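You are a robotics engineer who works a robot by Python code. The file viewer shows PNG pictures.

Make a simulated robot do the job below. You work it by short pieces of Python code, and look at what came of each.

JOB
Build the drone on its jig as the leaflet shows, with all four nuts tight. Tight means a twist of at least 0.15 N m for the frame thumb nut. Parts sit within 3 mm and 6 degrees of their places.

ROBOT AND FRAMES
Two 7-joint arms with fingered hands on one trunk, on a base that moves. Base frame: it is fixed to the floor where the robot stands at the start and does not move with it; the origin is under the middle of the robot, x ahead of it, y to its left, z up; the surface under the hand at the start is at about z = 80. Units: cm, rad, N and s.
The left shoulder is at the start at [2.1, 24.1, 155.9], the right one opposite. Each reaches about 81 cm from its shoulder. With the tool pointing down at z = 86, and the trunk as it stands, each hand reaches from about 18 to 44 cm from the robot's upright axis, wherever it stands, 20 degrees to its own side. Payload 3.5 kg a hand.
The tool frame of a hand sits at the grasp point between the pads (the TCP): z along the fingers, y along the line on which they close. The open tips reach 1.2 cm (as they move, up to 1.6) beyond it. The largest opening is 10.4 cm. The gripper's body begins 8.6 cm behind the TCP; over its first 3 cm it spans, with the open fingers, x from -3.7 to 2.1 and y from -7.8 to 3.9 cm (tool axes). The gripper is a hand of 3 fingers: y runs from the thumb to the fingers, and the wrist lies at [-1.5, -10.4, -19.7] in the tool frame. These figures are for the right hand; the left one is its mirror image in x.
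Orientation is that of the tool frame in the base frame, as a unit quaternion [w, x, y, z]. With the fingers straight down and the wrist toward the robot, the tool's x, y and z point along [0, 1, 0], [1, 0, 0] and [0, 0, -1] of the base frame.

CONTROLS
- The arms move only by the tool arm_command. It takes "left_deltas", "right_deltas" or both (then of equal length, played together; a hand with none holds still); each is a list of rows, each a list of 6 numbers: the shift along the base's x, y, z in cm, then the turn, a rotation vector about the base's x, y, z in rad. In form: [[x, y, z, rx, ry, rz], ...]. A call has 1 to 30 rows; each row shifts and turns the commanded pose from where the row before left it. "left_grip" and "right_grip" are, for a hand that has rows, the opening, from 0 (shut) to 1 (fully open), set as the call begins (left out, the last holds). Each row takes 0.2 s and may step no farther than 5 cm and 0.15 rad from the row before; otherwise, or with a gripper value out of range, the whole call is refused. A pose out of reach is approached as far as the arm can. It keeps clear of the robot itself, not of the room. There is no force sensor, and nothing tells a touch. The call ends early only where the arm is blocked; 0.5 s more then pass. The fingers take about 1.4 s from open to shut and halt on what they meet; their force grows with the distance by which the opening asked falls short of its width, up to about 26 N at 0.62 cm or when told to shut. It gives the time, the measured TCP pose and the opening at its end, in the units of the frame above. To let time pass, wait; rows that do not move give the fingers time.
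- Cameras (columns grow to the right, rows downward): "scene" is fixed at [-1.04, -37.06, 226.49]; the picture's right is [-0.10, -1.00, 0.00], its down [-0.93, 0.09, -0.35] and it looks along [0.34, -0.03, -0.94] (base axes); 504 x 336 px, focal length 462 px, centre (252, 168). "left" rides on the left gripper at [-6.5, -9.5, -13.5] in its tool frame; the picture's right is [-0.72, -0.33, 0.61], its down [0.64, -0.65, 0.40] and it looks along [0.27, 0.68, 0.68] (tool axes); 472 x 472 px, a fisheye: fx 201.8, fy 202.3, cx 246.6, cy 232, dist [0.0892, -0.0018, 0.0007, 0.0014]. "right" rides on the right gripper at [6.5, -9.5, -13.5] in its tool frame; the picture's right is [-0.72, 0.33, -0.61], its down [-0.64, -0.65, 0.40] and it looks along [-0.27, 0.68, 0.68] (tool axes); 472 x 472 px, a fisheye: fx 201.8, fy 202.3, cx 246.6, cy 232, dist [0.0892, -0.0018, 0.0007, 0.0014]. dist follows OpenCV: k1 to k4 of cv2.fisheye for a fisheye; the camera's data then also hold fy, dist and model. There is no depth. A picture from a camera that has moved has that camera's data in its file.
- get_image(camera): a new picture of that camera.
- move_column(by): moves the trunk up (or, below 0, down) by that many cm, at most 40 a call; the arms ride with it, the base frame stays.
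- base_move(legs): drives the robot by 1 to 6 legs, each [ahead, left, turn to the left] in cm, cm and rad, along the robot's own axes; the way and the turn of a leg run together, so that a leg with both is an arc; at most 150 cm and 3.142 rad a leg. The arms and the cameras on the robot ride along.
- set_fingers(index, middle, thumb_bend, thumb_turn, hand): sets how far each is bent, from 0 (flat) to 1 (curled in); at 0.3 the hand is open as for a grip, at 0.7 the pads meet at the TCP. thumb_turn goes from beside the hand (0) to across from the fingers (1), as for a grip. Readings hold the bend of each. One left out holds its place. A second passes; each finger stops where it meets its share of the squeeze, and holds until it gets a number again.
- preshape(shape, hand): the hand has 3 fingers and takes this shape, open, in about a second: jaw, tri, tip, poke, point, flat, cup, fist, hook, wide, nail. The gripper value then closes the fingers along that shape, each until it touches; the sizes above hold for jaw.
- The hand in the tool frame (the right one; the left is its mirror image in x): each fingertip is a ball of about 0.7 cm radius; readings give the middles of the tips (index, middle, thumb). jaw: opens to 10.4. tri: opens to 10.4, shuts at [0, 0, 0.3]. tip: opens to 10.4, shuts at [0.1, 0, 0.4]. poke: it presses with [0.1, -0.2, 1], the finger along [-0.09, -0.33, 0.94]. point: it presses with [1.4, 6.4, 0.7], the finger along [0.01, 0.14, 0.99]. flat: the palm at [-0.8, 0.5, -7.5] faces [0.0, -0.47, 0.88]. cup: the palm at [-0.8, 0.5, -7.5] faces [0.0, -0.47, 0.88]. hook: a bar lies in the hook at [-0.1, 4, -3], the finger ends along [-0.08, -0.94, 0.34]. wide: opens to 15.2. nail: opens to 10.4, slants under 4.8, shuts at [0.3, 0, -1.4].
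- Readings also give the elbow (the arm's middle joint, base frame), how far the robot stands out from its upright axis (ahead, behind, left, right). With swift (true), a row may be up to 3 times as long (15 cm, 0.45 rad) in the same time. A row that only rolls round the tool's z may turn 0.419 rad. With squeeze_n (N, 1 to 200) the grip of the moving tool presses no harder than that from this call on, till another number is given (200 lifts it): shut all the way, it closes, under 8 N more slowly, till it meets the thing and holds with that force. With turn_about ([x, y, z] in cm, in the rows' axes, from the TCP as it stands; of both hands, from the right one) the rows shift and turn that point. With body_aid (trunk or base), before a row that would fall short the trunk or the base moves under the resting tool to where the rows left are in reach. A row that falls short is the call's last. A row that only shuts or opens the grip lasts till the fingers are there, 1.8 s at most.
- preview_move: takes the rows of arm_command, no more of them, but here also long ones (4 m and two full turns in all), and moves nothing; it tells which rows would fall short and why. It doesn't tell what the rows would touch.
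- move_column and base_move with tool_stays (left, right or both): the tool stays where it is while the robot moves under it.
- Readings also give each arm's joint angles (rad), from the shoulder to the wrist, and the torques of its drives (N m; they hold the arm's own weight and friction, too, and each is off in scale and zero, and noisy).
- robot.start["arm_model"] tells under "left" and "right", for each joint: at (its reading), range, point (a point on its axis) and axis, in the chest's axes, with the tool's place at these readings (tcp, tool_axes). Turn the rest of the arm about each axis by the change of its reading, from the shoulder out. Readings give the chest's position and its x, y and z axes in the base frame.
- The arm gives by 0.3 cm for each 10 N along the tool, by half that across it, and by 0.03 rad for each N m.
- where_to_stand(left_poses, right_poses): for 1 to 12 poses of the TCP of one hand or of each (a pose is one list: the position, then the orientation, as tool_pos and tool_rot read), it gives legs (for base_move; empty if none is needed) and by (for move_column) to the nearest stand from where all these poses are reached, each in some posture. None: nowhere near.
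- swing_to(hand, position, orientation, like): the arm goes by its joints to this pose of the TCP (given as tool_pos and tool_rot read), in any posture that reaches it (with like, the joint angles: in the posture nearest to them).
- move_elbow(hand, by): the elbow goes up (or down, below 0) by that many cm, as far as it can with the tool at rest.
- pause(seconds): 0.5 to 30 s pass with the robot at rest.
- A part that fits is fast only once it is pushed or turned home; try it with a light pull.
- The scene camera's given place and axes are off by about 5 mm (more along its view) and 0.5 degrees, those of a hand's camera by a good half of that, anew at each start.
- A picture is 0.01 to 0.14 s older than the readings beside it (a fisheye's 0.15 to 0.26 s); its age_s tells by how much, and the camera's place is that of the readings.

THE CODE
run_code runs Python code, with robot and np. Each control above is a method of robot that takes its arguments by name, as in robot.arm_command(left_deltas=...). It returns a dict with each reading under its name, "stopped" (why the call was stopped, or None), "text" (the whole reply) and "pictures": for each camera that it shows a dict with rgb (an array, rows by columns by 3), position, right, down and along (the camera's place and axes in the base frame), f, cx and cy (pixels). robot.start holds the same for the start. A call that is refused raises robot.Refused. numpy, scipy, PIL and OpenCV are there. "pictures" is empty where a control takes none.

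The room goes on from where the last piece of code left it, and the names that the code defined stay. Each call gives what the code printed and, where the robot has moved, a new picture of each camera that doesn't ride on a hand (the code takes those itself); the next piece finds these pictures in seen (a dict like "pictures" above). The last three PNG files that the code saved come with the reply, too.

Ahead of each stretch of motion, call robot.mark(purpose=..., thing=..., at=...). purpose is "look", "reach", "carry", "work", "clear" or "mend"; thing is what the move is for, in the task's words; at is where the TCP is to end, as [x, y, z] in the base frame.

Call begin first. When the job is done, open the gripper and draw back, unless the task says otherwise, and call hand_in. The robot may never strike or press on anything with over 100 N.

Request:
begin()

```text
The code runs in /workdir/runs/start0.
time_s: 0.0
left_tool_pos: [27.98, -4.23, 109.22]
left_tool_rot: [0.0, 0.708, 0.707, 0.0]
left_width: 10.36
left_shape: jaw
left_bend: [0.3, 0.3, 0.3, 0.97]
left_fingertips: [[-0.65, 5.77, 0.36], [1.15, 5.91, 0.44], [0.01, -5.88, 0.25]]
left_joint angles: [0.15, 0.061, -1.192, 1.778, -0.436, -1.531, 1.169]
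left_joint torques: [3.88, -4.82, 1.02, 4.98, -0.47, 0.25, 0.11]
left_elbow: [7.87, 23.38, 126.1]
right_tool_pos: [33.94, -45.15, 111.53]
right_tool_rot: [0.0, 0.707, 0.707, -0.001]
right_width: 10.37
right_shape: jaw
right_bend: [0.3, 0.3, 0.3, 0.97]
right_fingertips: [[0.6, 5.78, 0.25], [-1.06, 5.9, 0.34], [0.02, -5.92, 0.25]]
right_joint angles: [-0.457, 0.897, 0.14, 1.838, 0.766, -0.749, 0.178]
right_joint torques: [3.57, 9.76, 7.13, 2.23, -0.03, 0.67, 0.03]
right_elbow: [-3.59, -47.72, 138.39]
trunk travel left (down, up): [-65.4, 10.1]
robot x, y, heading: [0.24, -0.01, -0.003]
stands out: [41.6, 24.0, 30.5, 54.8]
chest position: [0.02, 0.04, 156.08]
chest axes: [[1.0, 0.0, -0.0022], [0.0, 1.0, 0.0], [0.0022, 0.0, 1.0]]
at 0 s; pictures: scene
```

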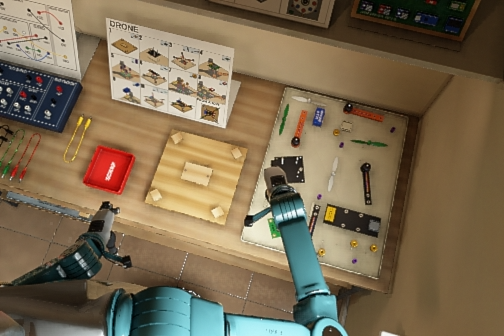

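```python
from PIL import Image
import cv2, json
print(robot.start.keys())
for k,v in robot.start.items():
    if k not in ('pictures',): print(k, v if k!='text' else '')
pics={}
for c in ['scene','left','right']:
    r=robot.get_image(camera=c)
    print(r.keys())
    p=r['pictures'][c]; pics[c]=p
    print({k:v for k,v in p.items() if k!='rgb'})
    Image.fromarray(p['rgb']).resize((p['rgb'].shape[1]*3,p['rgb'].shape[0]*3),Image.LANCZOS).save(c+'.png')
```

```text
dict_keys(['stopped', 'text', 'time_s', 'left_tool_pos', 'left_tool_rot', 'left_width', 'left_shape', 'left_bend', 'left_fingertips', 'left_joint angles', 'left_joint torques', 'left_elbow', 'right_tool_pos', 'right_tool_rot', 'right_width', 'right_shape', 'right_bend', 'right_fingertips', 'right_joint angles', 'right_joint torques', 'right_elbow', 'trunk travel left (down, up)', 'robot x, y, heading', 'stands out', 'chest position', 'chest axes', 'pictures', 'arm_model'])
stopped None
text 
time_s 0.0
left_tool_pos [27.98, -4.23, 109.22]
left_tool_rot [0.0, 0.708, 0.707, 0.0]
left_width 10.36
left_shape jaw
left_bend [0.3, 0.3, 0.3, 0.97]
left_fingertips [[-0.65, 5.77, 0.36], [1.15, 5.91, 0.44], [0.01, -5.88, 0.25]]
left_joint angles [0.15, 0.061, -1.192, 1.778, -0.436, -1.531, 1.169]
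left_joint torques [3.88, -4.82, 1.02, 4.98, -0.47, 0.25, 0.11]
left_elbow [7.87, 23.38, 126.1]
right_tool_pos [33.94, -45.15, 111.53]
right_tool_rot [0.0, 0.707, 0.707, -0.001]
right_width 10.37
right_shape jaw
right_bend [0.3, 0.3, 0.3, 0.97]
right_fingertips [[0.6, 5.78, 0.25], [-1.06, 5.9, 0.34], [0.02, -5.92, 0.25]]
right_joint angles [-0.457, 0.897, 0.14, 1.838, 0.766, -0.749, 0.178]
right_joint torques [3.57, 9.76, 7.13, 2.23, -0.03, 0.67, 0.03]
right_elbow [-3.59, -47.72, 138.39]
trunk travel left (down, up) [-65.4, 10.1]
robot x, y, heading [0.24, -0.01, -0.003]
stands out [41.6, 24.0, 30.5, 54.8]
chest position [0.02, 0.04, 156.08]
chest axes [[1.0, 0.0, -0.0022], [0.0, 1.0, 0.0], [0.0022, 0.0, 1.0]]
arm_model {'left': {'at': [0.15027, 0.06178, -1.19119, 1.77936, -0.4372, -1.53013, 1.1692], 'range': [[-1.15192, 2.96706], [-0.40143, 2.56563], [-2.56563, 2.56563], [0.03491, 2.51327], [-2.86234, 2.86234], [-2.00713, 2.00713], [-3.00197, 3.00197]], 'point': [[2.0, 17.35, 0.0], [2.0, 24.05, 0.0], [3.35, 24.61, -8.93], [7.58, 23.25, -29.77], [11.22, 14.68, -30.73], [17.58, -2.73, -26.89], [20.89, -2.73, -31.27]], 'axis': [[0.0, -1.0, 0.0], [0.9887, 0.0, 0.1496], [-0.1494, -0.0618, 0.9869], [-0.9149, -0.3698, -0.1616], [-0.3359, 0.9197, -0.2031], [-0.7342, -0.3907, -0.5553], [-0.6032, 0.0, 0.7976]], 'slides': [False, False, False, False, False, False, False], 'tcp': [28.05, -4.24, -46.59], 'tool_axes': [[0.0002, 1.0, 0.0002], [1.0, -0.0002, 0.0018], [0.0018, 0.0002, -1.0]]}, 'right': {'at': [-0.45763, 0.89623, 0.1398, 1.83713, 0.7655, -0.7484, 0.17837], 'range': [[-1.15192, 2.96706], [-0.40143, 2.56563], [-2.56563, 2.56563], [0.03491, 2.51327], [-2.86234, 2.86234], [-2.00713, 2.00713], [-3.00197, 3.00197]], 'point': [[2.0, -17.35, 0.0], [2.0, -24.05, 0.0], [-0.5, -31.12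, -5.07], [-3.63, -47.86, -17.87], [5.01, -49.01, -21.29], [23.48, -46.7, -24.71], [26.8, -46.7, -29.1]], 'axis': [[0.0, -1.0, 0.0], [-0.8971, 0.0, 0.4419], [-0.276, -0.781, -0.5602], [0.2168, -0.6184, 0.7554], [0.976, 0.1216, -0.1805], [0.1426, -0.9839, 0.1082], [0.6034, -0.0002, -0.7975]], 'slides': [False, False, False, False, False, False, False], 'tcp': [33.96, -45.2, -44.42], 'tool_axes': [[-0.0011, 1.0, -0.0011], [1.0, 0.0011, 0.0019], [0.0019, -0.0011, -1.0]]}}
dict_keys(['stopped', 'text', 'taken', 'pictures'])
{'position': array([ -1.04, -37.06, 226.49]), 'right': array([-0.0972, -0.9953,  0.    ]), 'down': array([-0.9341,  0.0913, -0.3452]), 'along': array([ 0.3436, -0.0336, -0.9385]), 'f': 461.6, 'cx': 252.0, 'cy': 168.0, 'age_s': 0.113}
dict_keys(['stopped', 'text', 'taken', 'pictures'])
{'position': array([ 18.51, -10.65, 122.74]), 'right': array([-0.3254, -0.7189, -0.6142]), 'down': array([-0.6534,  0.6405, -0.4034]), 'along': array([ 0.6835,  0.2701, -0.6782]), 'f': 201.8, 'cx': 246.6, 'cy': 232.0, 'fy': 202.3, 'dist': array([ 0.0892, -0.0018,  0.0007,  0.0014]), 'model': 'fisheye', 'age_s': 0.187}
dict_keys(['stopped', 'text', 'taken', 'pictures'])
{'position': array([ 24.52, -38.74, 124.96]), 'right': array([ 0.3255, -0.719 ,  0.6141]), 'down': array([-0.6522, -0.6409, -0.4047]), 'along': array([ 0.6846, -0.2688, -0.6775]), 'f': 201.8, 'cx': 246.6, 'cy': 232.0, 'fy': 202.3, 'dist': array([ 0.0892, -0.0018,  0.0007,  0.0014]), 'model': 'fisheye', 'age_s': 0.241}
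at 0 s; pictures: scene.png, left.png, right.png
```

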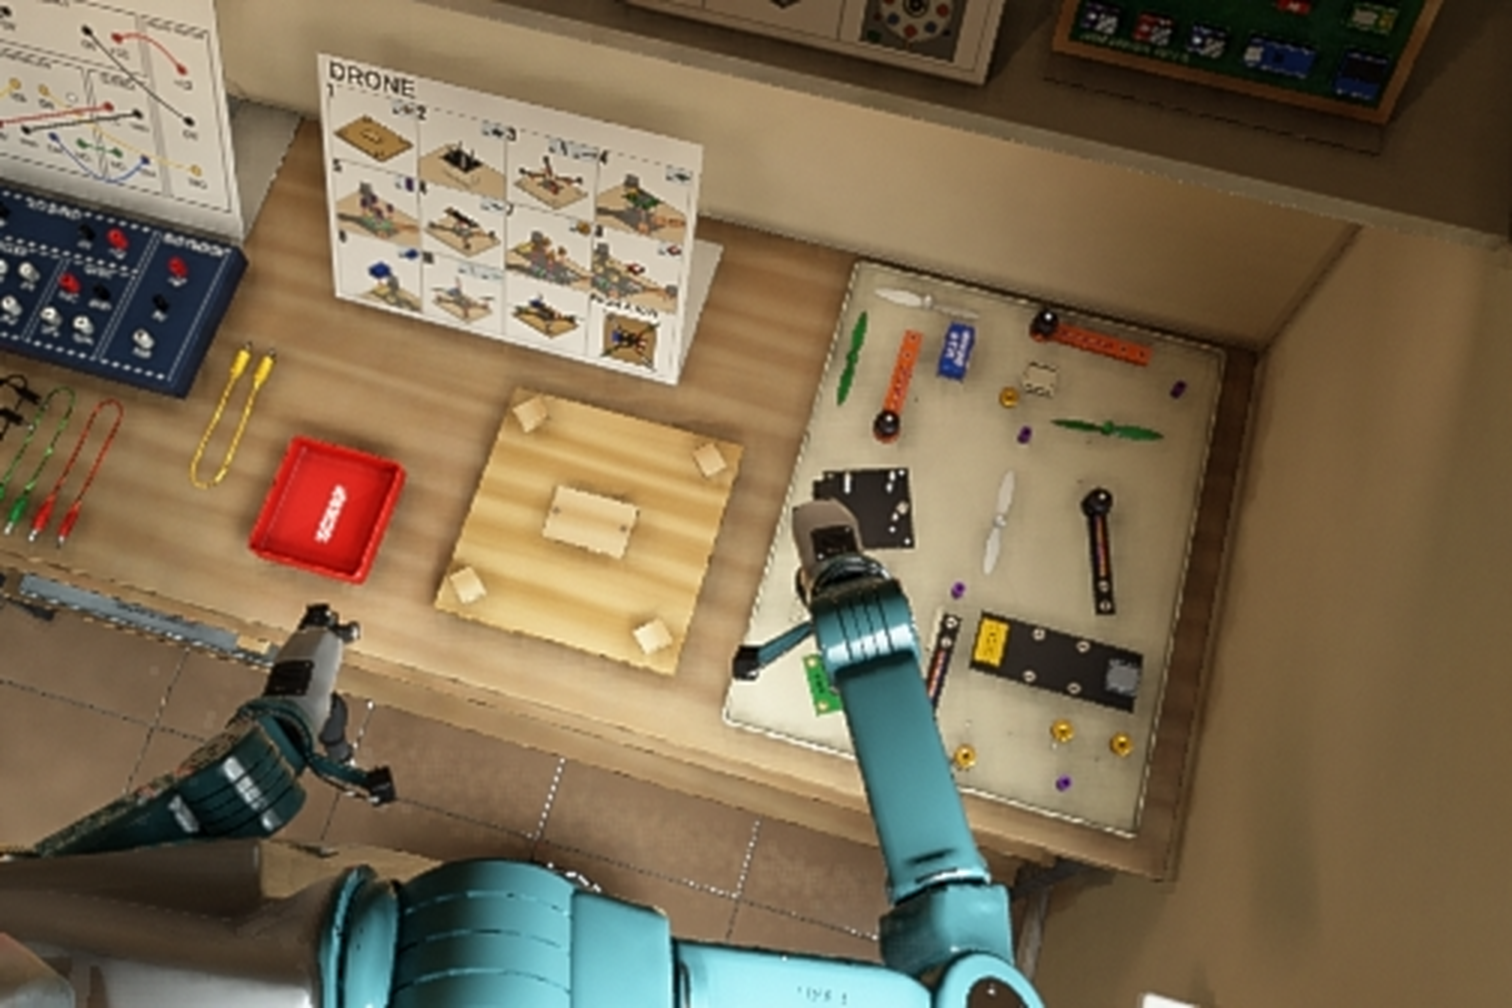

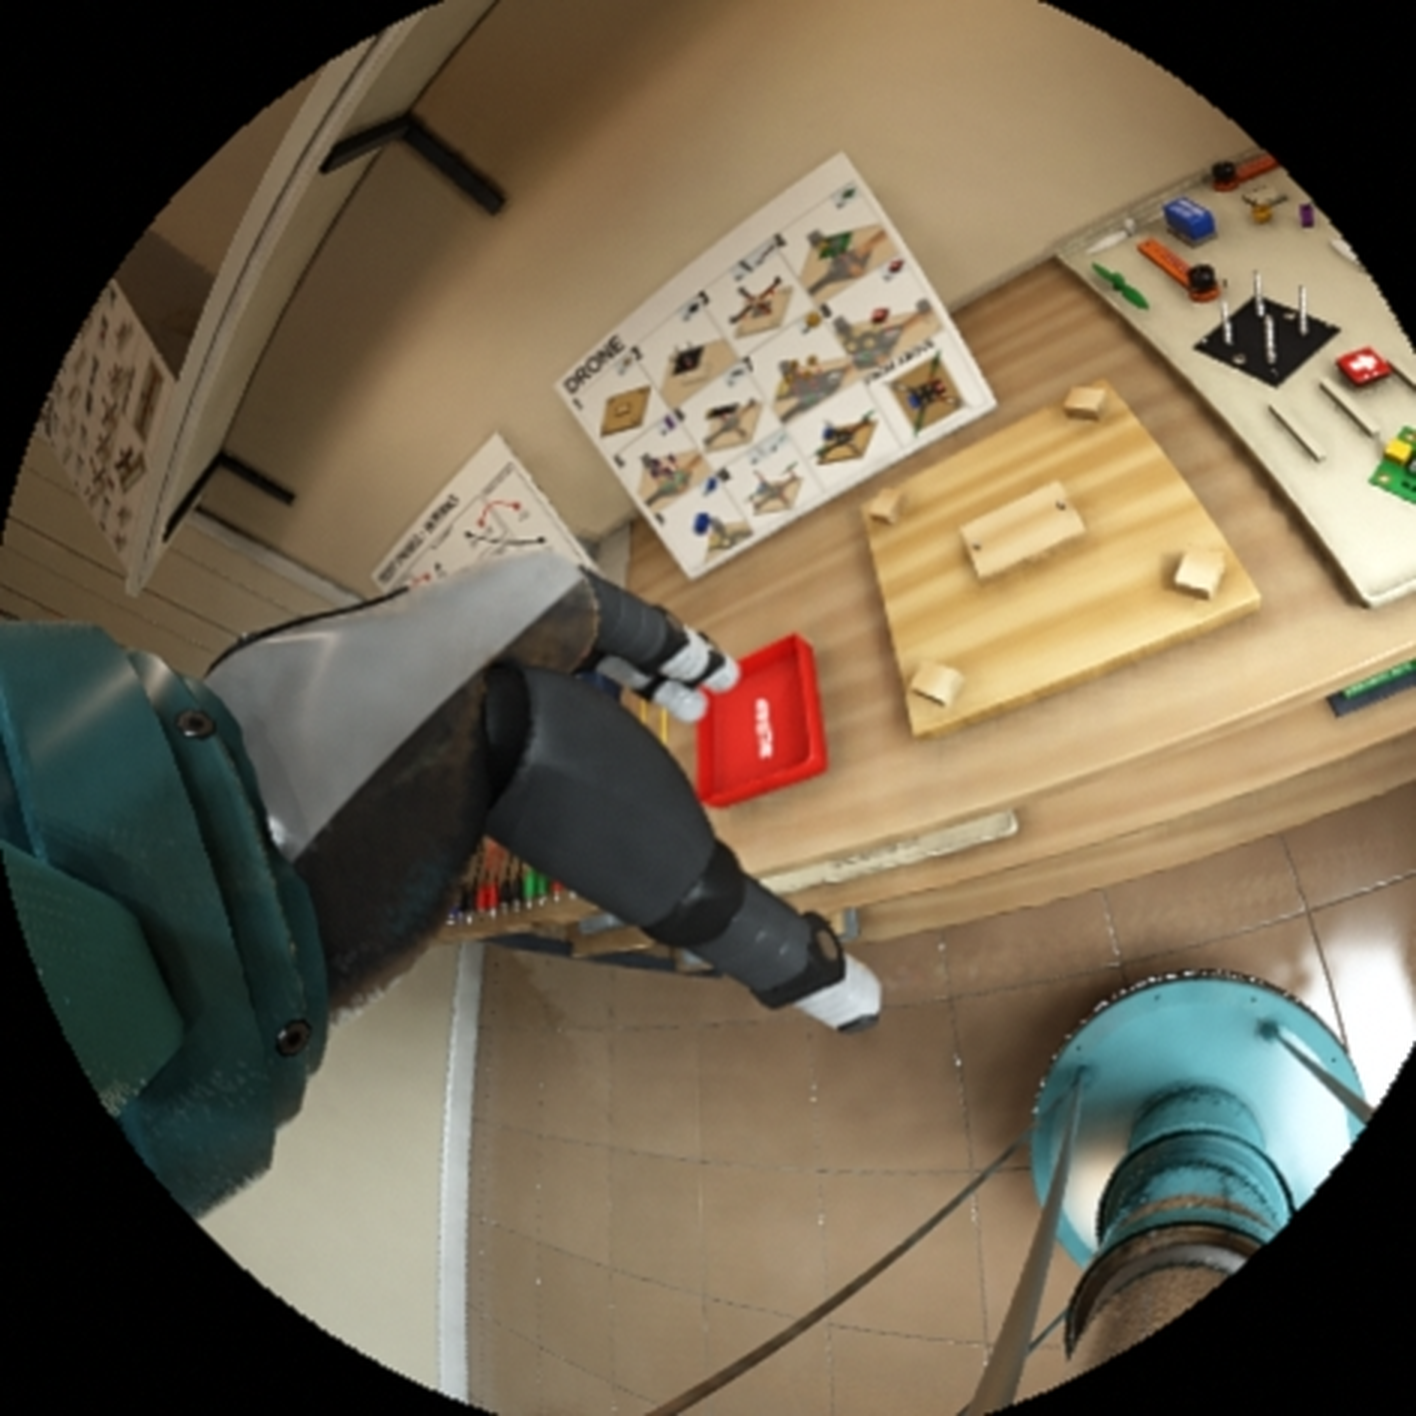

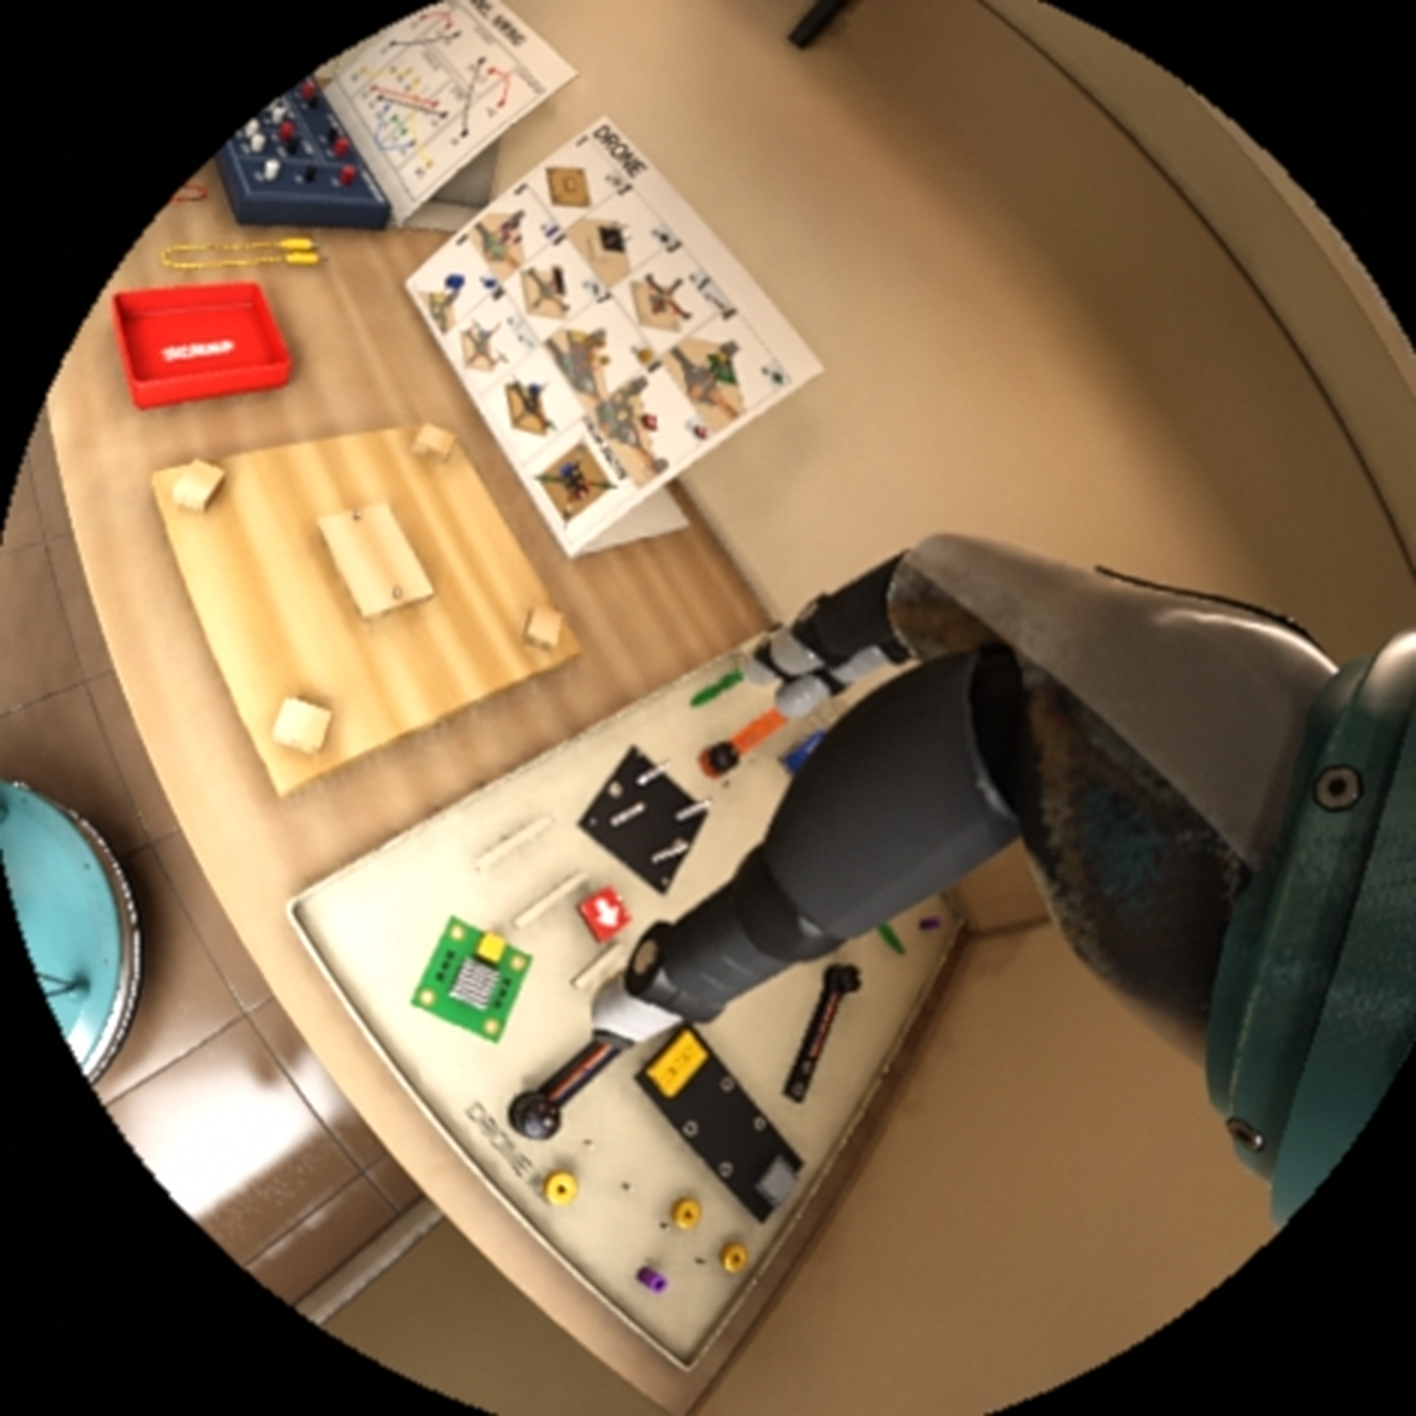

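```python
lib = r'''
import numpy as np, cv2, pickle
from PIL import Image, ImageDraw
from scipy.spatial.transform import Rotation as Rot
from scipy.optimize import least_squares
np.set_printoptions(precision=3,suppress=True,linewidth=160)
def camR(p):
    M=np.array([p['right'],p['down'],p['along']],float).T
    U,_,V=np.linalg.svd(M); return U@V
def proj(p,X):
    X=np.asarray(X,float); c=(X-p['position'])@camR(p)
    if p.get('model')=='fisheye':
        r=np.hypot(c[...,0],c[...,1])+1e-12; th=np.arctan2(r,c[...,2]); k=p['dist']
        td=th*(1+k[0]*th**2+k[1]*th**4+k[2]*th**6+k[3]*th**8)
        return np.stack([p['f']*td*c[...,0]/r+p['cx'],p['fy']*td*c[...,1]/r+p['cy']],-1)
    return np.stack([p['f']*c[...,0]/c[...,2]+p['cx'],p['f']*c[...,1]/c[...,2]+p['cy']],-1)
def ray(p,uv):
    uv=np.asarray(uv,float)
    x=(uv[...,0]-p['cx'])/p['f']; y=(uv[...,1]-p['cy'])/p.get('fy',p['f'])
    if p.get('model')=='fisheye':
        td=np.hypot(x,y)+1e-12; th=td.copy(); k=p['dist']
        for _ in range(20):
            f=th*(1+k[0]*th**2+k[1]*th**4+k[2]*th**6+k[3]*th**8)-td
            th=th-f/(1+3*k[0]*th**2+5*k[1]*th**4+7*k[2]*th**6+9*k[3]*th**8)
        c=np.stack([np.sin(th)*x/td,np.sin(th)*y/td,np.cos(th)],-1)
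    else:
        c=np.stack([x,y,np.ones_like(x)],-1); c=c/np.linalg.norm(c,axis=-1,keepdims=True)
    return c@camR(p).T
def onz(p,uv,z):
    d=ray(p,uv); t=(z-p['position'][2])/d[...,2]
    return p['position']+d*np.asarray(t)[...,None]
def tri(obs):
    A=np.zeros((3,3));b=np.zeros(3)
    for p,uv in obs:
        d=ray(p,uv);M=np.eye(3)-np.outer(d,d);A+=M;b+=M@p['position']
    X=np.linalg.solve(A,b)
    return X,[np.round(proj(p,X)-uv,1) for p,uv in obs]
def sample(p,X):
    uv=proj(p,X).astype(np.float32)
    return cv2.remap(np.asarray(p['rgb']),uv[...,0],uv[...,1],cv2.INTER_CUBIC)
def plane(p,o,ex,ey,w,h,s):
    # image of plane: origin o at top-left, ex right, ey down; s px per cm
    U,V=np.meshgrid(np.arange(int(w*s))/s,np.arange(int(h*s))/s)
    X=np.asarray(o,float)+U[...,None]*np.asarray(ex,float)+V[...,None]*np.asarray(ey,float)
    return sample(p,X)
def u8(a): return np.clip(a,0,255).astype(np.uint8)
def ortho(p,c,z,half,s=None,grid=1,gam=1.0,pts=None):
    # top view: up=+x, right=-y
    s=s or 450/half
    im=u8(plane(p,[c[0]+half,c[1]+half,z],[0,-1,0],[-1,0,0],2*half,2*half,s))
    if gam!=1: im=u8(255*(im/255.)**gam)
    I=Image.fromarray(im);d=ImageDraw.Draw(I)
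    if grid:
        for x in np.arange(np.ceil((c[0]-half)/grid)*grid,c[0]+half,grid):
            v=(c[0]+half-x)*s; d.line([0,v,8,v],fill=(255,0,0)); d.text((10,v-5),'%g'%x,fill=(255,0,0))
            for y in np.arange(np.ceil((c[1]-half)/grid)*grid,c[1]+half,grid):
                u=(c[1]+half-y)*s; d.ellipse([u-1,v-1,u+1,v+1],fill=(0,200,255))
        for y in np.arange(np.ceil((c[1]-half)/grid)*grid,c[1]+half,grid):
            u=(c[1]+half-y)*s; d.line([u,0,u,8],fill=(255,0,0)); d.text((u-8,10),'%g'%y,fill=(255,0,0))
    if pts is not None:
        for q in pts:
            q=np.asarray(q,float)
            if len(q)==3: q=onz(p,proj(p,q),z)
            u=(c[1]+half-q[1])*s;v=(c[0]+half-q[0])*s
            d.line([u-4,v,u+4,v],fill=(255,0,255));d.line([u,v-4,u,v+4],fill=(255,0,255))
    return I
def crop(p,uv,half,s=None,gam=1.0,pts=None,tick=10):
    s=s or 450/half
    u0,v0=int(round(uv[0]-half)),int(round(uv[1]-half))
    n=int(2*half*s)
    U,V=np.meshgrid(u0+np.arange(n)/s,v0+np.arange(n)/s)
    im=u8(cv2.remap(np.asarray(p['rgb']),U.astype(np.float32),V.astype(np.float32),cv2.INTER_CUBIC))
    if gam!=1: im=u8(255*(im/255.)**gam)
    I=Image.fromarray(im);d=ImageDraw.Draw(I)
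    if tick:
        for u in range(-(-u0//tick)*tick,u0+int(2*half),tick):
            d.line([(u-u0)*s,0,(u-u0)*s,8],fill=(255,0,0));d.text(((u-u0)*s-8,10),str(u),fill=(255,0,0))
        for v in range(-(-v0//tick)*tick,v0+int(2*half),tick):
            d.line([0,(v-v0)*s,8,(v-v0)*s],fill=(255,0,0));d.text((10,(v-v0)*s-5),str(v),fill=(255,0,0))
    if pts is not None:
        for q in pts:
            q=np.asarray(q,float)
            if len(q)==3:q=proj(p,q)
            u=(q[0]-u0)*s;v=(q[1]-v0)*s
            d.line([u-4,v,u+4,v],fill=(255,0,255));d.line([u,v-4,u,v+4],fill=(255,0,255))
    return I
def hcat(L):
    L=[Image.fromarray(u8(i)) if isinstance(i,np.ndarray) else i for i in L]
    W=sum(i.width for i in L);H=max(i.height for i in L);I=Image.new('RGB',(W,H));x=0
    for i in L:I.paste(i,(x,0));x+=i.width
    return I
def vcat(L):
    L=[Image.fromarray(u8(i)) if isinstance(i,np.ndarray) else i for i in L]
    W=max(i.width for i in L);H=sum(i.height for i in L);I=Image.new('RGB',(W,H));y=0
    for i in L:I.paste(i,(0,y));y+=i.height
    return I
def q2R(q): return Rot.from_quat([q[1],q[2],q[3],q[0]]).as_matrix()
def R2q(R):
    q=Rot.from_matrix(R).as_quat(); return [float(q[3]),float(q[0]),float(q[1]),float(q[2])]
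def rv(v): return Rot.from_rotvec(v).as_matrix()
R0=np.array([[0,1,0],[1,0,0],[0,0,-1.]])
def Rz(deg): return rv([0,0,np.radians(deg)])
def Rdown(deg): return Rz(deg)@R0
'''
open('lib.py','w').write(lib); exec(lib)
def snap(c,n=4):
    L=[robot.get_image(camera=c)['pictures'][c] for _ in range(n)]
    p=dict(L[-1]); p['rgb']=np.mean([l['rgb'].astype(np.float32) for l in L],0).astype(np.float32); return p
S0=snap('scene',8);L0=snap('left',8);Rr0=snap('right',8)
print(np.std(S0['rgb']-pics['scene']['rgb']),np.std(Rr0['rgb']-pics['right']['rgb']))
def t3(*a): return (np.array(a)+.5)/3-.5
for name,s,l,r in [('leaf TL',(318,54),(555,385),(606,116)),('leaf TR',(702,145),(842,153),(824,369)),('leaf BL',(335,297),(692,578),(406,285)),('leaf BR',(677,383),(997,405),(573,556)),
  ('jig FL',(519,388),(862,509),(452,423)),('jig FR',(742,446),(1104,380),(580,650)),('jig NR',(673,673),(1259,598),(283,793)),('jig NL',(435,603),(915,733),(153,474)),
  ('pinL',(556,511),(977,547),(357,517)),('pinR',(623,528),(1062,507),(397,593)),('trayNL',(724,717),(1370,603),(290,905))]:
    print(name,tri([(S0,t3(*s)),(L0,t3(*l)),(Rr0,t3(*r))]))
ortho(S0,(45,-50),80.3,45,s=14,grid=5).save('a.png')
```

```text
0.81079185 4.5679245
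leaf TL (array([ 97.135,  -0.343, 106.757]), [array([-0.5,  0.5]), array([-1.2, -0.7]), array([-0. ,  1.5])])
leaf TR (array([ 82.372, -39.193, 106.526]), [array([-1.2,  0.1]), array([-0.8, -0.7]), array([0.3, 1.8])])
leaf BL (array([82.937,  4.995, 81.022]), [array([-0.2,  0.7]), array([-0.9, -0.2]), array([0.5, 0.8])])
leaf BR (array([ 68.322, -33.937,  80.449]), [array([-1.6,  0.2]), array([-0.3, -0.5]), array([1. , 1.6])])
jig FL (array([ 68.552, -15.935,  82.354]), [array([-1.6,  0.2]), array([-0.5, -1.6]), array([-0.1,  2. ])])
jig FR (array([ 58.921, -40.657,  82.003]), [array([-1.6,  0.6]), array([-0.4,  0.1]), array([2.1, 1.4])])
jig NR (array([ 33.677, -30.916,  82.29 ]), [array([-1.8,  0.2]), array([ 1. , -0.2]), array([2.1, 0.8])])
jig NL (array([43.192, -6.426, 83.467]), [array([-0.9,  1.1]), array([-0.3, -1.3]), array([0.8, 0.5])])
pinL (array([ 52.285, -19.788,  84.218]), [array([-1.3,  0.7]), array([-0.1, -0.8]), array([1.2, 0.9])])
pinR (array([ 49.67 , -26.815,  84.057]), [array([-1.7,  0.7]), array([-0.2, -0.8]), array([1.6, 1.4])])
trayNL (array([ 28.444, -35.849,  81.743]), [array([-1.9,  0.6]), array([-0. , -0.6]), array([2.5, 1.5])])
at 0 s; pictures: a.png
```

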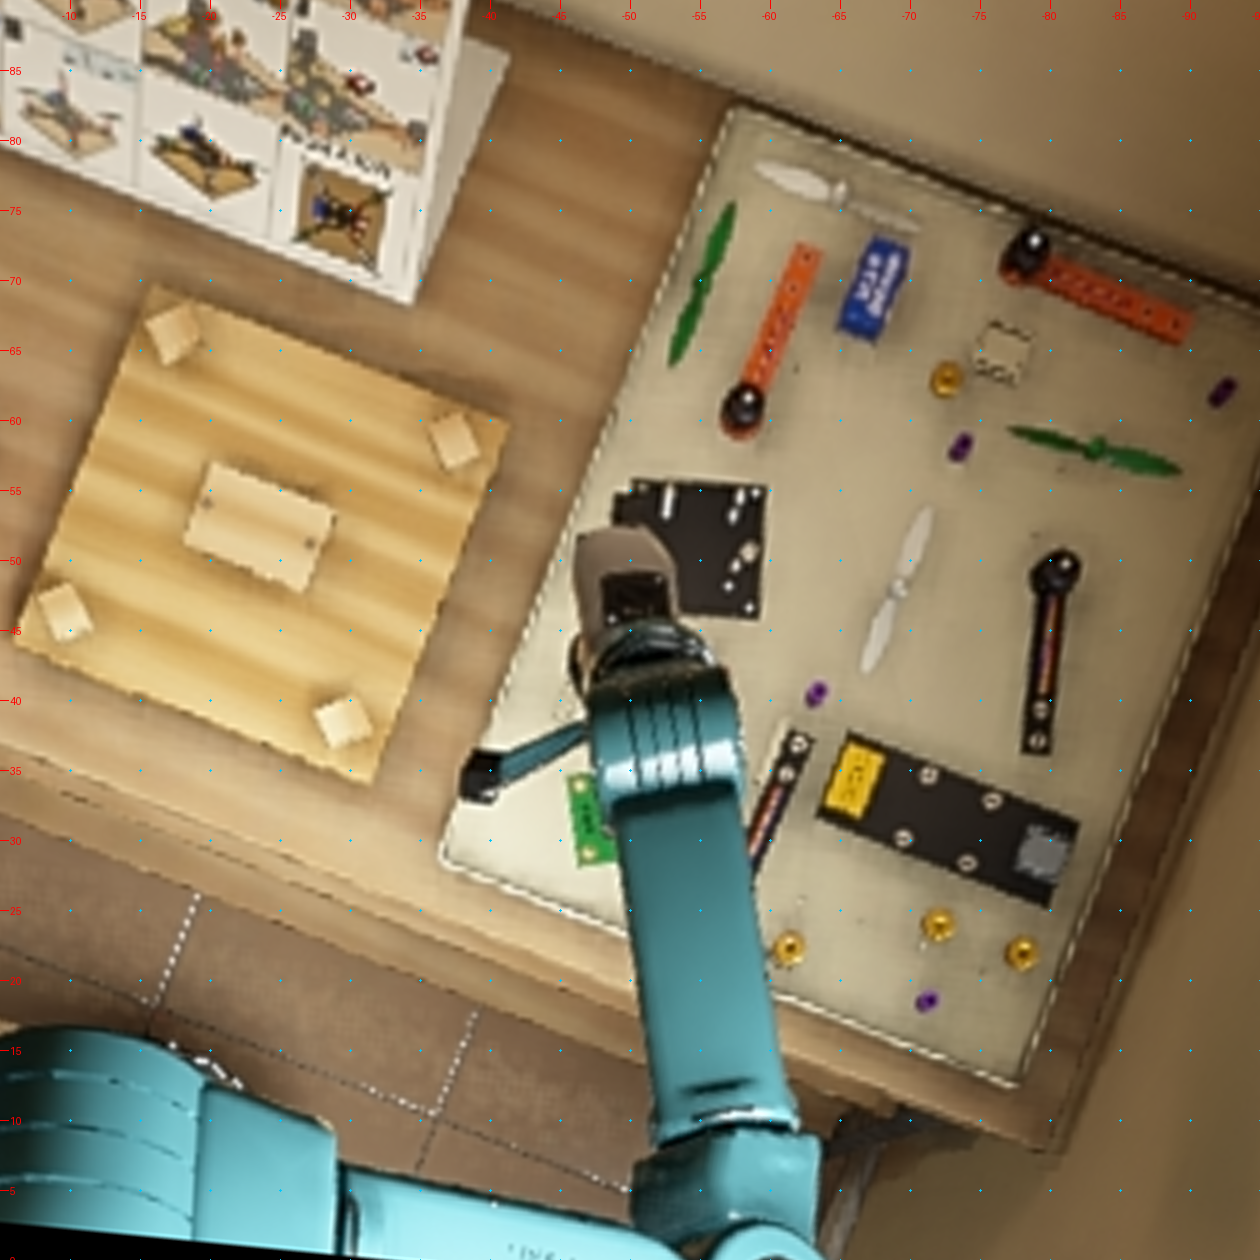

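```python
TL=np.array([97.135,-0.343,106.757]);TR=np.array([82.372,-39.193,106.526]);BL=np.array([82.937,4.995,81.022]);BR=np.array([68.322,-33.937,80.449])
lex=(TR-TL+BR-BL)/2;LW=np.linalg.norm(lex);lex/=LW; ley=(BL-TL+BR-TR)/2;LH=np.linalg.norm(ley);ley/=LH
print(LW,LH,lex,ley,np.cross(ley,lex))
vcat([hcat([plane(S0,TL,lex,ley,LW,LH,20),plane(L0,TL,lex,ley,LW,LH,20)]),plane(Rr0,TL,lex,ley,LW,LH,20)]).save('a.png')
ortho(Rr0,(38,-58),80.5,24,s=25,grid=5).save('b.png')
# shelf front edge: plane intersection of scene and left
def lineplane(p,a,b): 
    n=np.cross(ray(p,a),ray(p,b)); return n/np.linalg.norm(n)
n1=lineplane(S0,t3(440,15),t3(1500,245))
for uv in [t3(135,590),t3(230,330),t3(385,35)]:
    d=ray(L0,uv);t=n1@(S0['position']-L0['position'])/(n1@d);print(L0['position']+t*d)
```

```text
41.57448984653931 29.9777654437418 [-0.353 -0.935 -0.01 ] [-0.471  0.177 -0.864] [-0.81   0.301  0.503]
[103.246  61.541 139.24 ]
[ 86.299  13.501 138.341]
[ 74.923 -15.417 139.307]
at 0 s; pictures: a.png, b.png
```

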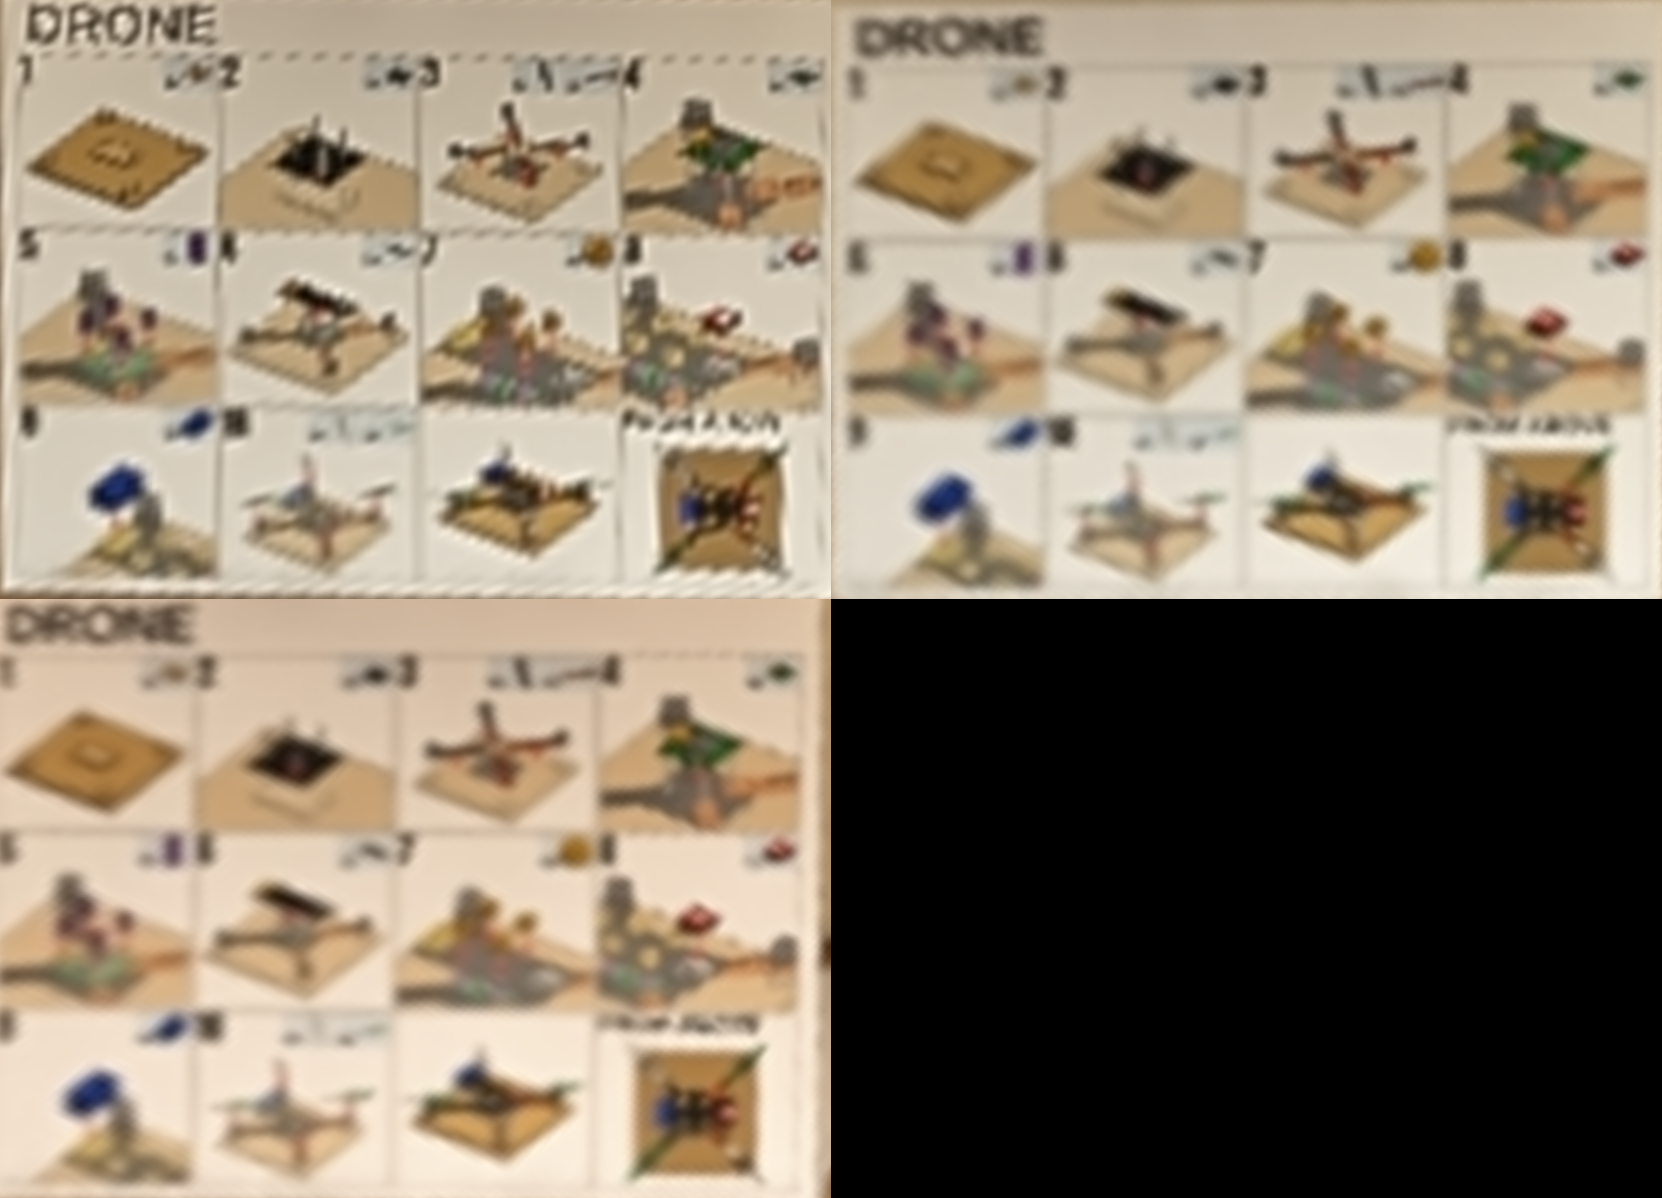

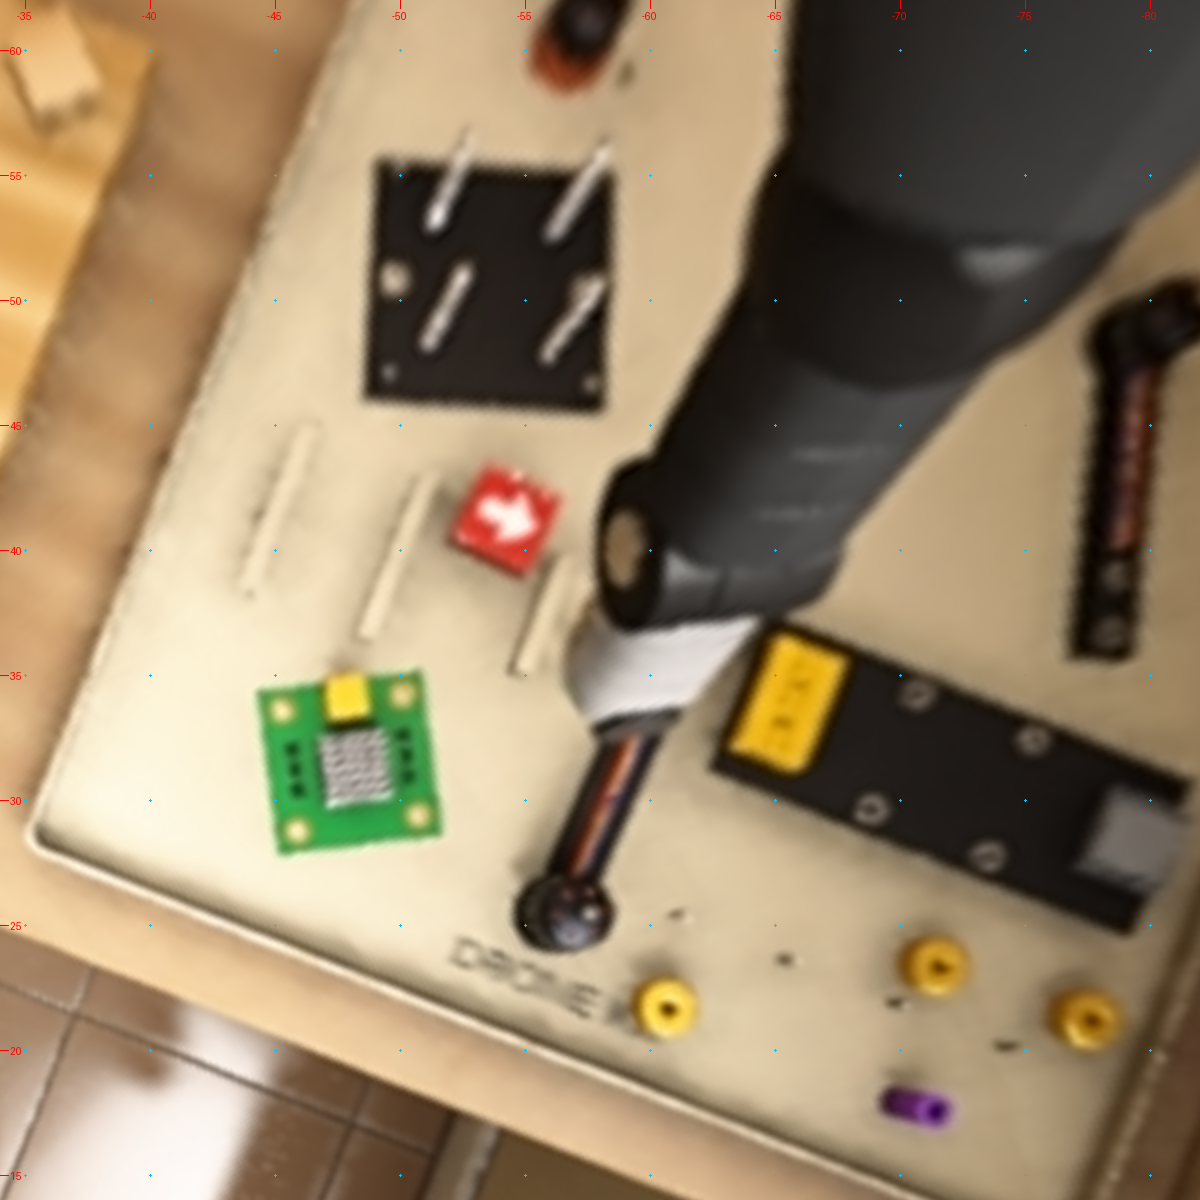

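```python
lib2=r'''
AM=robot.start['arm_model']
def fk(h,q,full=False):
    m=AM[h];R=np.eye(3);t=np.zeros(3);P=[];A=[]
    for i in range(7):
        a=np.array(m['axis'][i]);a=a/np.linalg.norm(a);p=np.array(m['point'][i])
        P.append(R@p+t);A.append(R@a)
        Ri=rv(a*(q[i]-m['at'][i]));ti=p-Ri@p
        t=R@ti+t;R=R@Ri
    T=np.array(m['tool_axes']).T
    pos=R@np.array(m['tcp'])+t;Rt=R@T
    return (pos,Rt,np.array(P),np.array(A)) if full else (pos,Rt)
def ik(h,pos,R,q0,n=60):
    lo,hi=np.array(AM[h]['range']).T;q=np.array(q0,float);mid=(lo+hi)/2
    for it in range(n):
        p,Rt,P,A=fk(h,q,True)
        e=np.r_[(pos-p)/30,Rot.from_matrix(R@Rt.T).as_rotvec()]
        if np.linalg.norm(e)<2e-4 and it>8:break
        J=np.r_[np.cross(A,p-P).T/30,A.T]
        W=np.ones(7)
        for _ in range(3):
            Jw=J*W;Ji=Jw.T@np.linalg.inv(Jw@Jw.T+1e-3*np.eye(6))
            dq=Ji@e
            if it<n-15: dq+=W*((np.eye(7)-Ji@Jw)@(-0.1*((q-mid)/(hi-lo)*2)**5))
            bad=((q+dq<lo+.03)&(dq<0))|((q+dq>hi-.03)&(dq>0))
            if not (bad&(W>0)).any():break
            W[bad]=0
        dq*=min(1,0.4/(np.abs(dq).max()+1e-9));q=np.clip(q+dq,lo+.03,hi-.03)
    p,Rt=fk(h,q)
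    return q,np.linalg.norm(pos-p)+30*Rot.from_matrix(R@Rt.T).magnitude()
HB=-21.0
E1=Rz(HB)@[1,0,0];E2=Rz(HB)@[0,1,0]
def B(a,b,z): return a*E1+b*E2+np.array([0,0,z])
def toB(X): return np.array([X[0]*E1[0]+X[1]*E1[1],X[0]*E2[0]+X[1]*E2[1]]+list(X[2:]))
'''
open('lib2.py','w').write(lib2);exec(lib2)
parts={'plate':(50.7,-54),'armO1':(66,-60.5),'armO2':(68.5,-83.5),'armK1':(43,-79.5),'armK2':(31,-59),'pdb':(31.5,-48),'top':(31.5,-72.5),'fc':(40.5,-53.5),'bat':(68.5,-67),'pW1':(76,-65),'pW2':(48,-69),'pG1':(70,-55),'pG2':(58,-83.4),'sp1':(61.5,-92),'sp2':(57.7,-73.4),'sp3':(40.3,-63),'sp4':(18.3,-71),'n1':(62.7,-72.5),'n2':(22,-61.3),'n3':(24,-72),'n4':(22,-78),'jig':(51,-23.3)}
for k,v in parts.items(): print(k,toB(v))
pose=lambda X,R:[float(x) for x in X]+R2q(R)
for ks in [['jig'],['jig','plate'],['pW1'],['sp1'],['jig','plate','pW1','sp1','n4']]:
    r=robot.where_to_stand(right_poses=[pose([*parts[k],83],Rdown(HB)) for k in ks]);print(ks,r['text'])
# bench edge and walls
for uv in [(100,575),(600,720),(1100,865),(1160,880),(1255,352),(800,228),(310,118)]: print(uv,toB(onz(S0,t3(*uv),80)))
print('shelf',toB([74.9,-15.4,139]),toB([103.2,61.5,139]))
print(fk('right',AM['right']['at'],True)[2])
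```

```text
plate [ 66.684 -32.244]
armO1 [ 83.298 -32.829]
armO2 [ 93.874 -53.406]
armK1 [ 68.634 -58.81 ]
armK2 [ 50.085 -43.972]
pdb [ 46.609 -33.523]
top [ 55.389 -56.396]
fc [ 56.983 -35.433]
bat [ 87.961 -38.002]
pW1 [ 94.246 -33.447]
pW2 [ 69.539 -47.215]
pG1 [ 85.061 -26.261]
pG2 [ 84.036 -57.075]
sp1 [ 90.385 -63.85 ]
sp2 [ 80.172 -47.847]
sp3 [ 60.2   -44.373]
sp4 [ 42.529 -59.726]
n1 [ 84.517 -45.215]
n2 [ 42.507 -49.344]
n3 [ 48.208 -58.617]
n4 [ 48.491 -64.935]
jig [55.963 -3.476]
['jig'] legs: []
by: -30.0
['jig', 'plate'] legs: []
by: -40.0
['pW1'] legs: [[7.5, -15.0, 0.0], [0.0, 0.0, 0.262]]
by: -50.0
['sp1'] legs: [[-7.5, -45.0, 0.0], [0.0, 0.0, 0.262]]
by: -60.0
['jig', 'plate', 'pW1', 'sp1', 'n4'] legs: [[0.0, -30.0, 0.0], [0.0, 0.0, 0.524]]
by: -40.0
(100, 575) [36.968 47.244 80.   ]
(600, 720) [ 36.257 -11.002  80.   ]
(1100, 865) [ 35.596 -65.154  80.   ]
(1160, 880) [ 35.756 -71.357  80.   ]
(1255, 352) [ 98.275 -71.956  80.   ]
(800, 228) [100.262 -16.141  80.   ]
(310, 118) [99.261 47.262 80.   ]
shelf [ 75.444  12.465 139.   ] [ 74.306  94.399 139.   ]
[[  2.   -17.35   0.  ]
 [  2.   -24.05   0.  ]
 [ -0.5  -31.12  -5.07]
 [ -3.63 -47.86 -17.87]
 [  5.01 -49.01 -21.29]
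 [ 23.48 -46.7  -24.71]
 [ 26.8  -46.7  -29.1 ]]
at 0 s; pictures: scene
```

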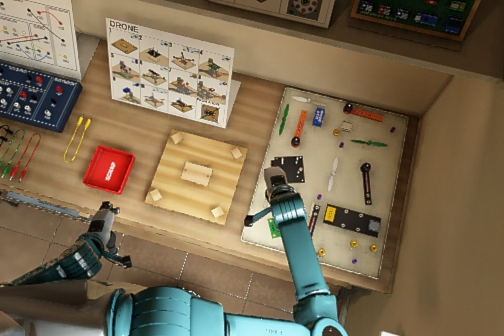

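```python
for z in (15,25,30):
    print(z,[onz(L0,t3(*uv),z) for uv in [(1082,1075),(1270,1030),(1200,972),(1035,1120),(1200,1095)]],onz(Rr0,t3(85,985),z))
print('rod',tri([(L0,t3(1270,1030)),(Rr0,t3(85,985))]))
for z in (140,150,160): print(z,[onz(S0,t3(*uv),z) for uv in [(490,860),(570,890),(665,915),(350,870)]])
hcat([crop(L0,(400,390),80,gam=.7),crop(Rr0,(50,310),80,gam=.7)]).save('a.png')
crop(S0,(170,300),110,gam=.7).save('b.png')
```

```text
15 [array([15.936,  9.498, 15.   ]), array([  6.194, -17.482,  15.   ]), array([ 19.118, -14.065,  15.   ]), array([13.418, 19.56 , 15.   ]), array([ 4.121, -3.998, 15.   ])] [  5.77  -13.133  15.   ]
25 [array([16.175,  7.628, 25.   ]), array([  7.338, -16.848,  25.   ]), array([ 19.061, -13.748,  25.   ]), array([13.89 , 16.756, 25.   ]), array([ 5.456, -4.615, 25.   ])] [  7.475 -15.462  25.   ]
30 [array([16.294,  6.693, 30.   ]), array([  7.909, -16.531,  30.   ]), array([ 19.033, -13.59 ,  30.   ]), array([14.127, 15.354, 30.   ]), array([ 6.124, -4.924, 30.   ])] [  8.328 -16.626  30.   ]
rod (array([  8.039, -16.528,  29.448]), [array([-0.4, -0.4]), array([-0.3,  0.5])])
140 [array([  9.308, -21.757, 140.   ]), array([  7.072, -26.51 , 140.   ]), array([  5.067, -32.11 , 140.   ]), array([  9.542, -13.286, 140.   ])]
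150 [array([  8.111, -23.527, 150.   ]), array([  6.134, -27.729, 150.   ]), array([  4.361, -32.682, 150.   ]), array([  8.319, -16.035, 150.   ])]
160 [array([  6.915, -25.296, 160.   ]), array([  5.196, -28.949, 160.   ]), array([  3.655, -33.255, 160.   ]), array([  7.095, -18.783, 160.   ])]
at 0 s; pictures: a.png, b.png
```

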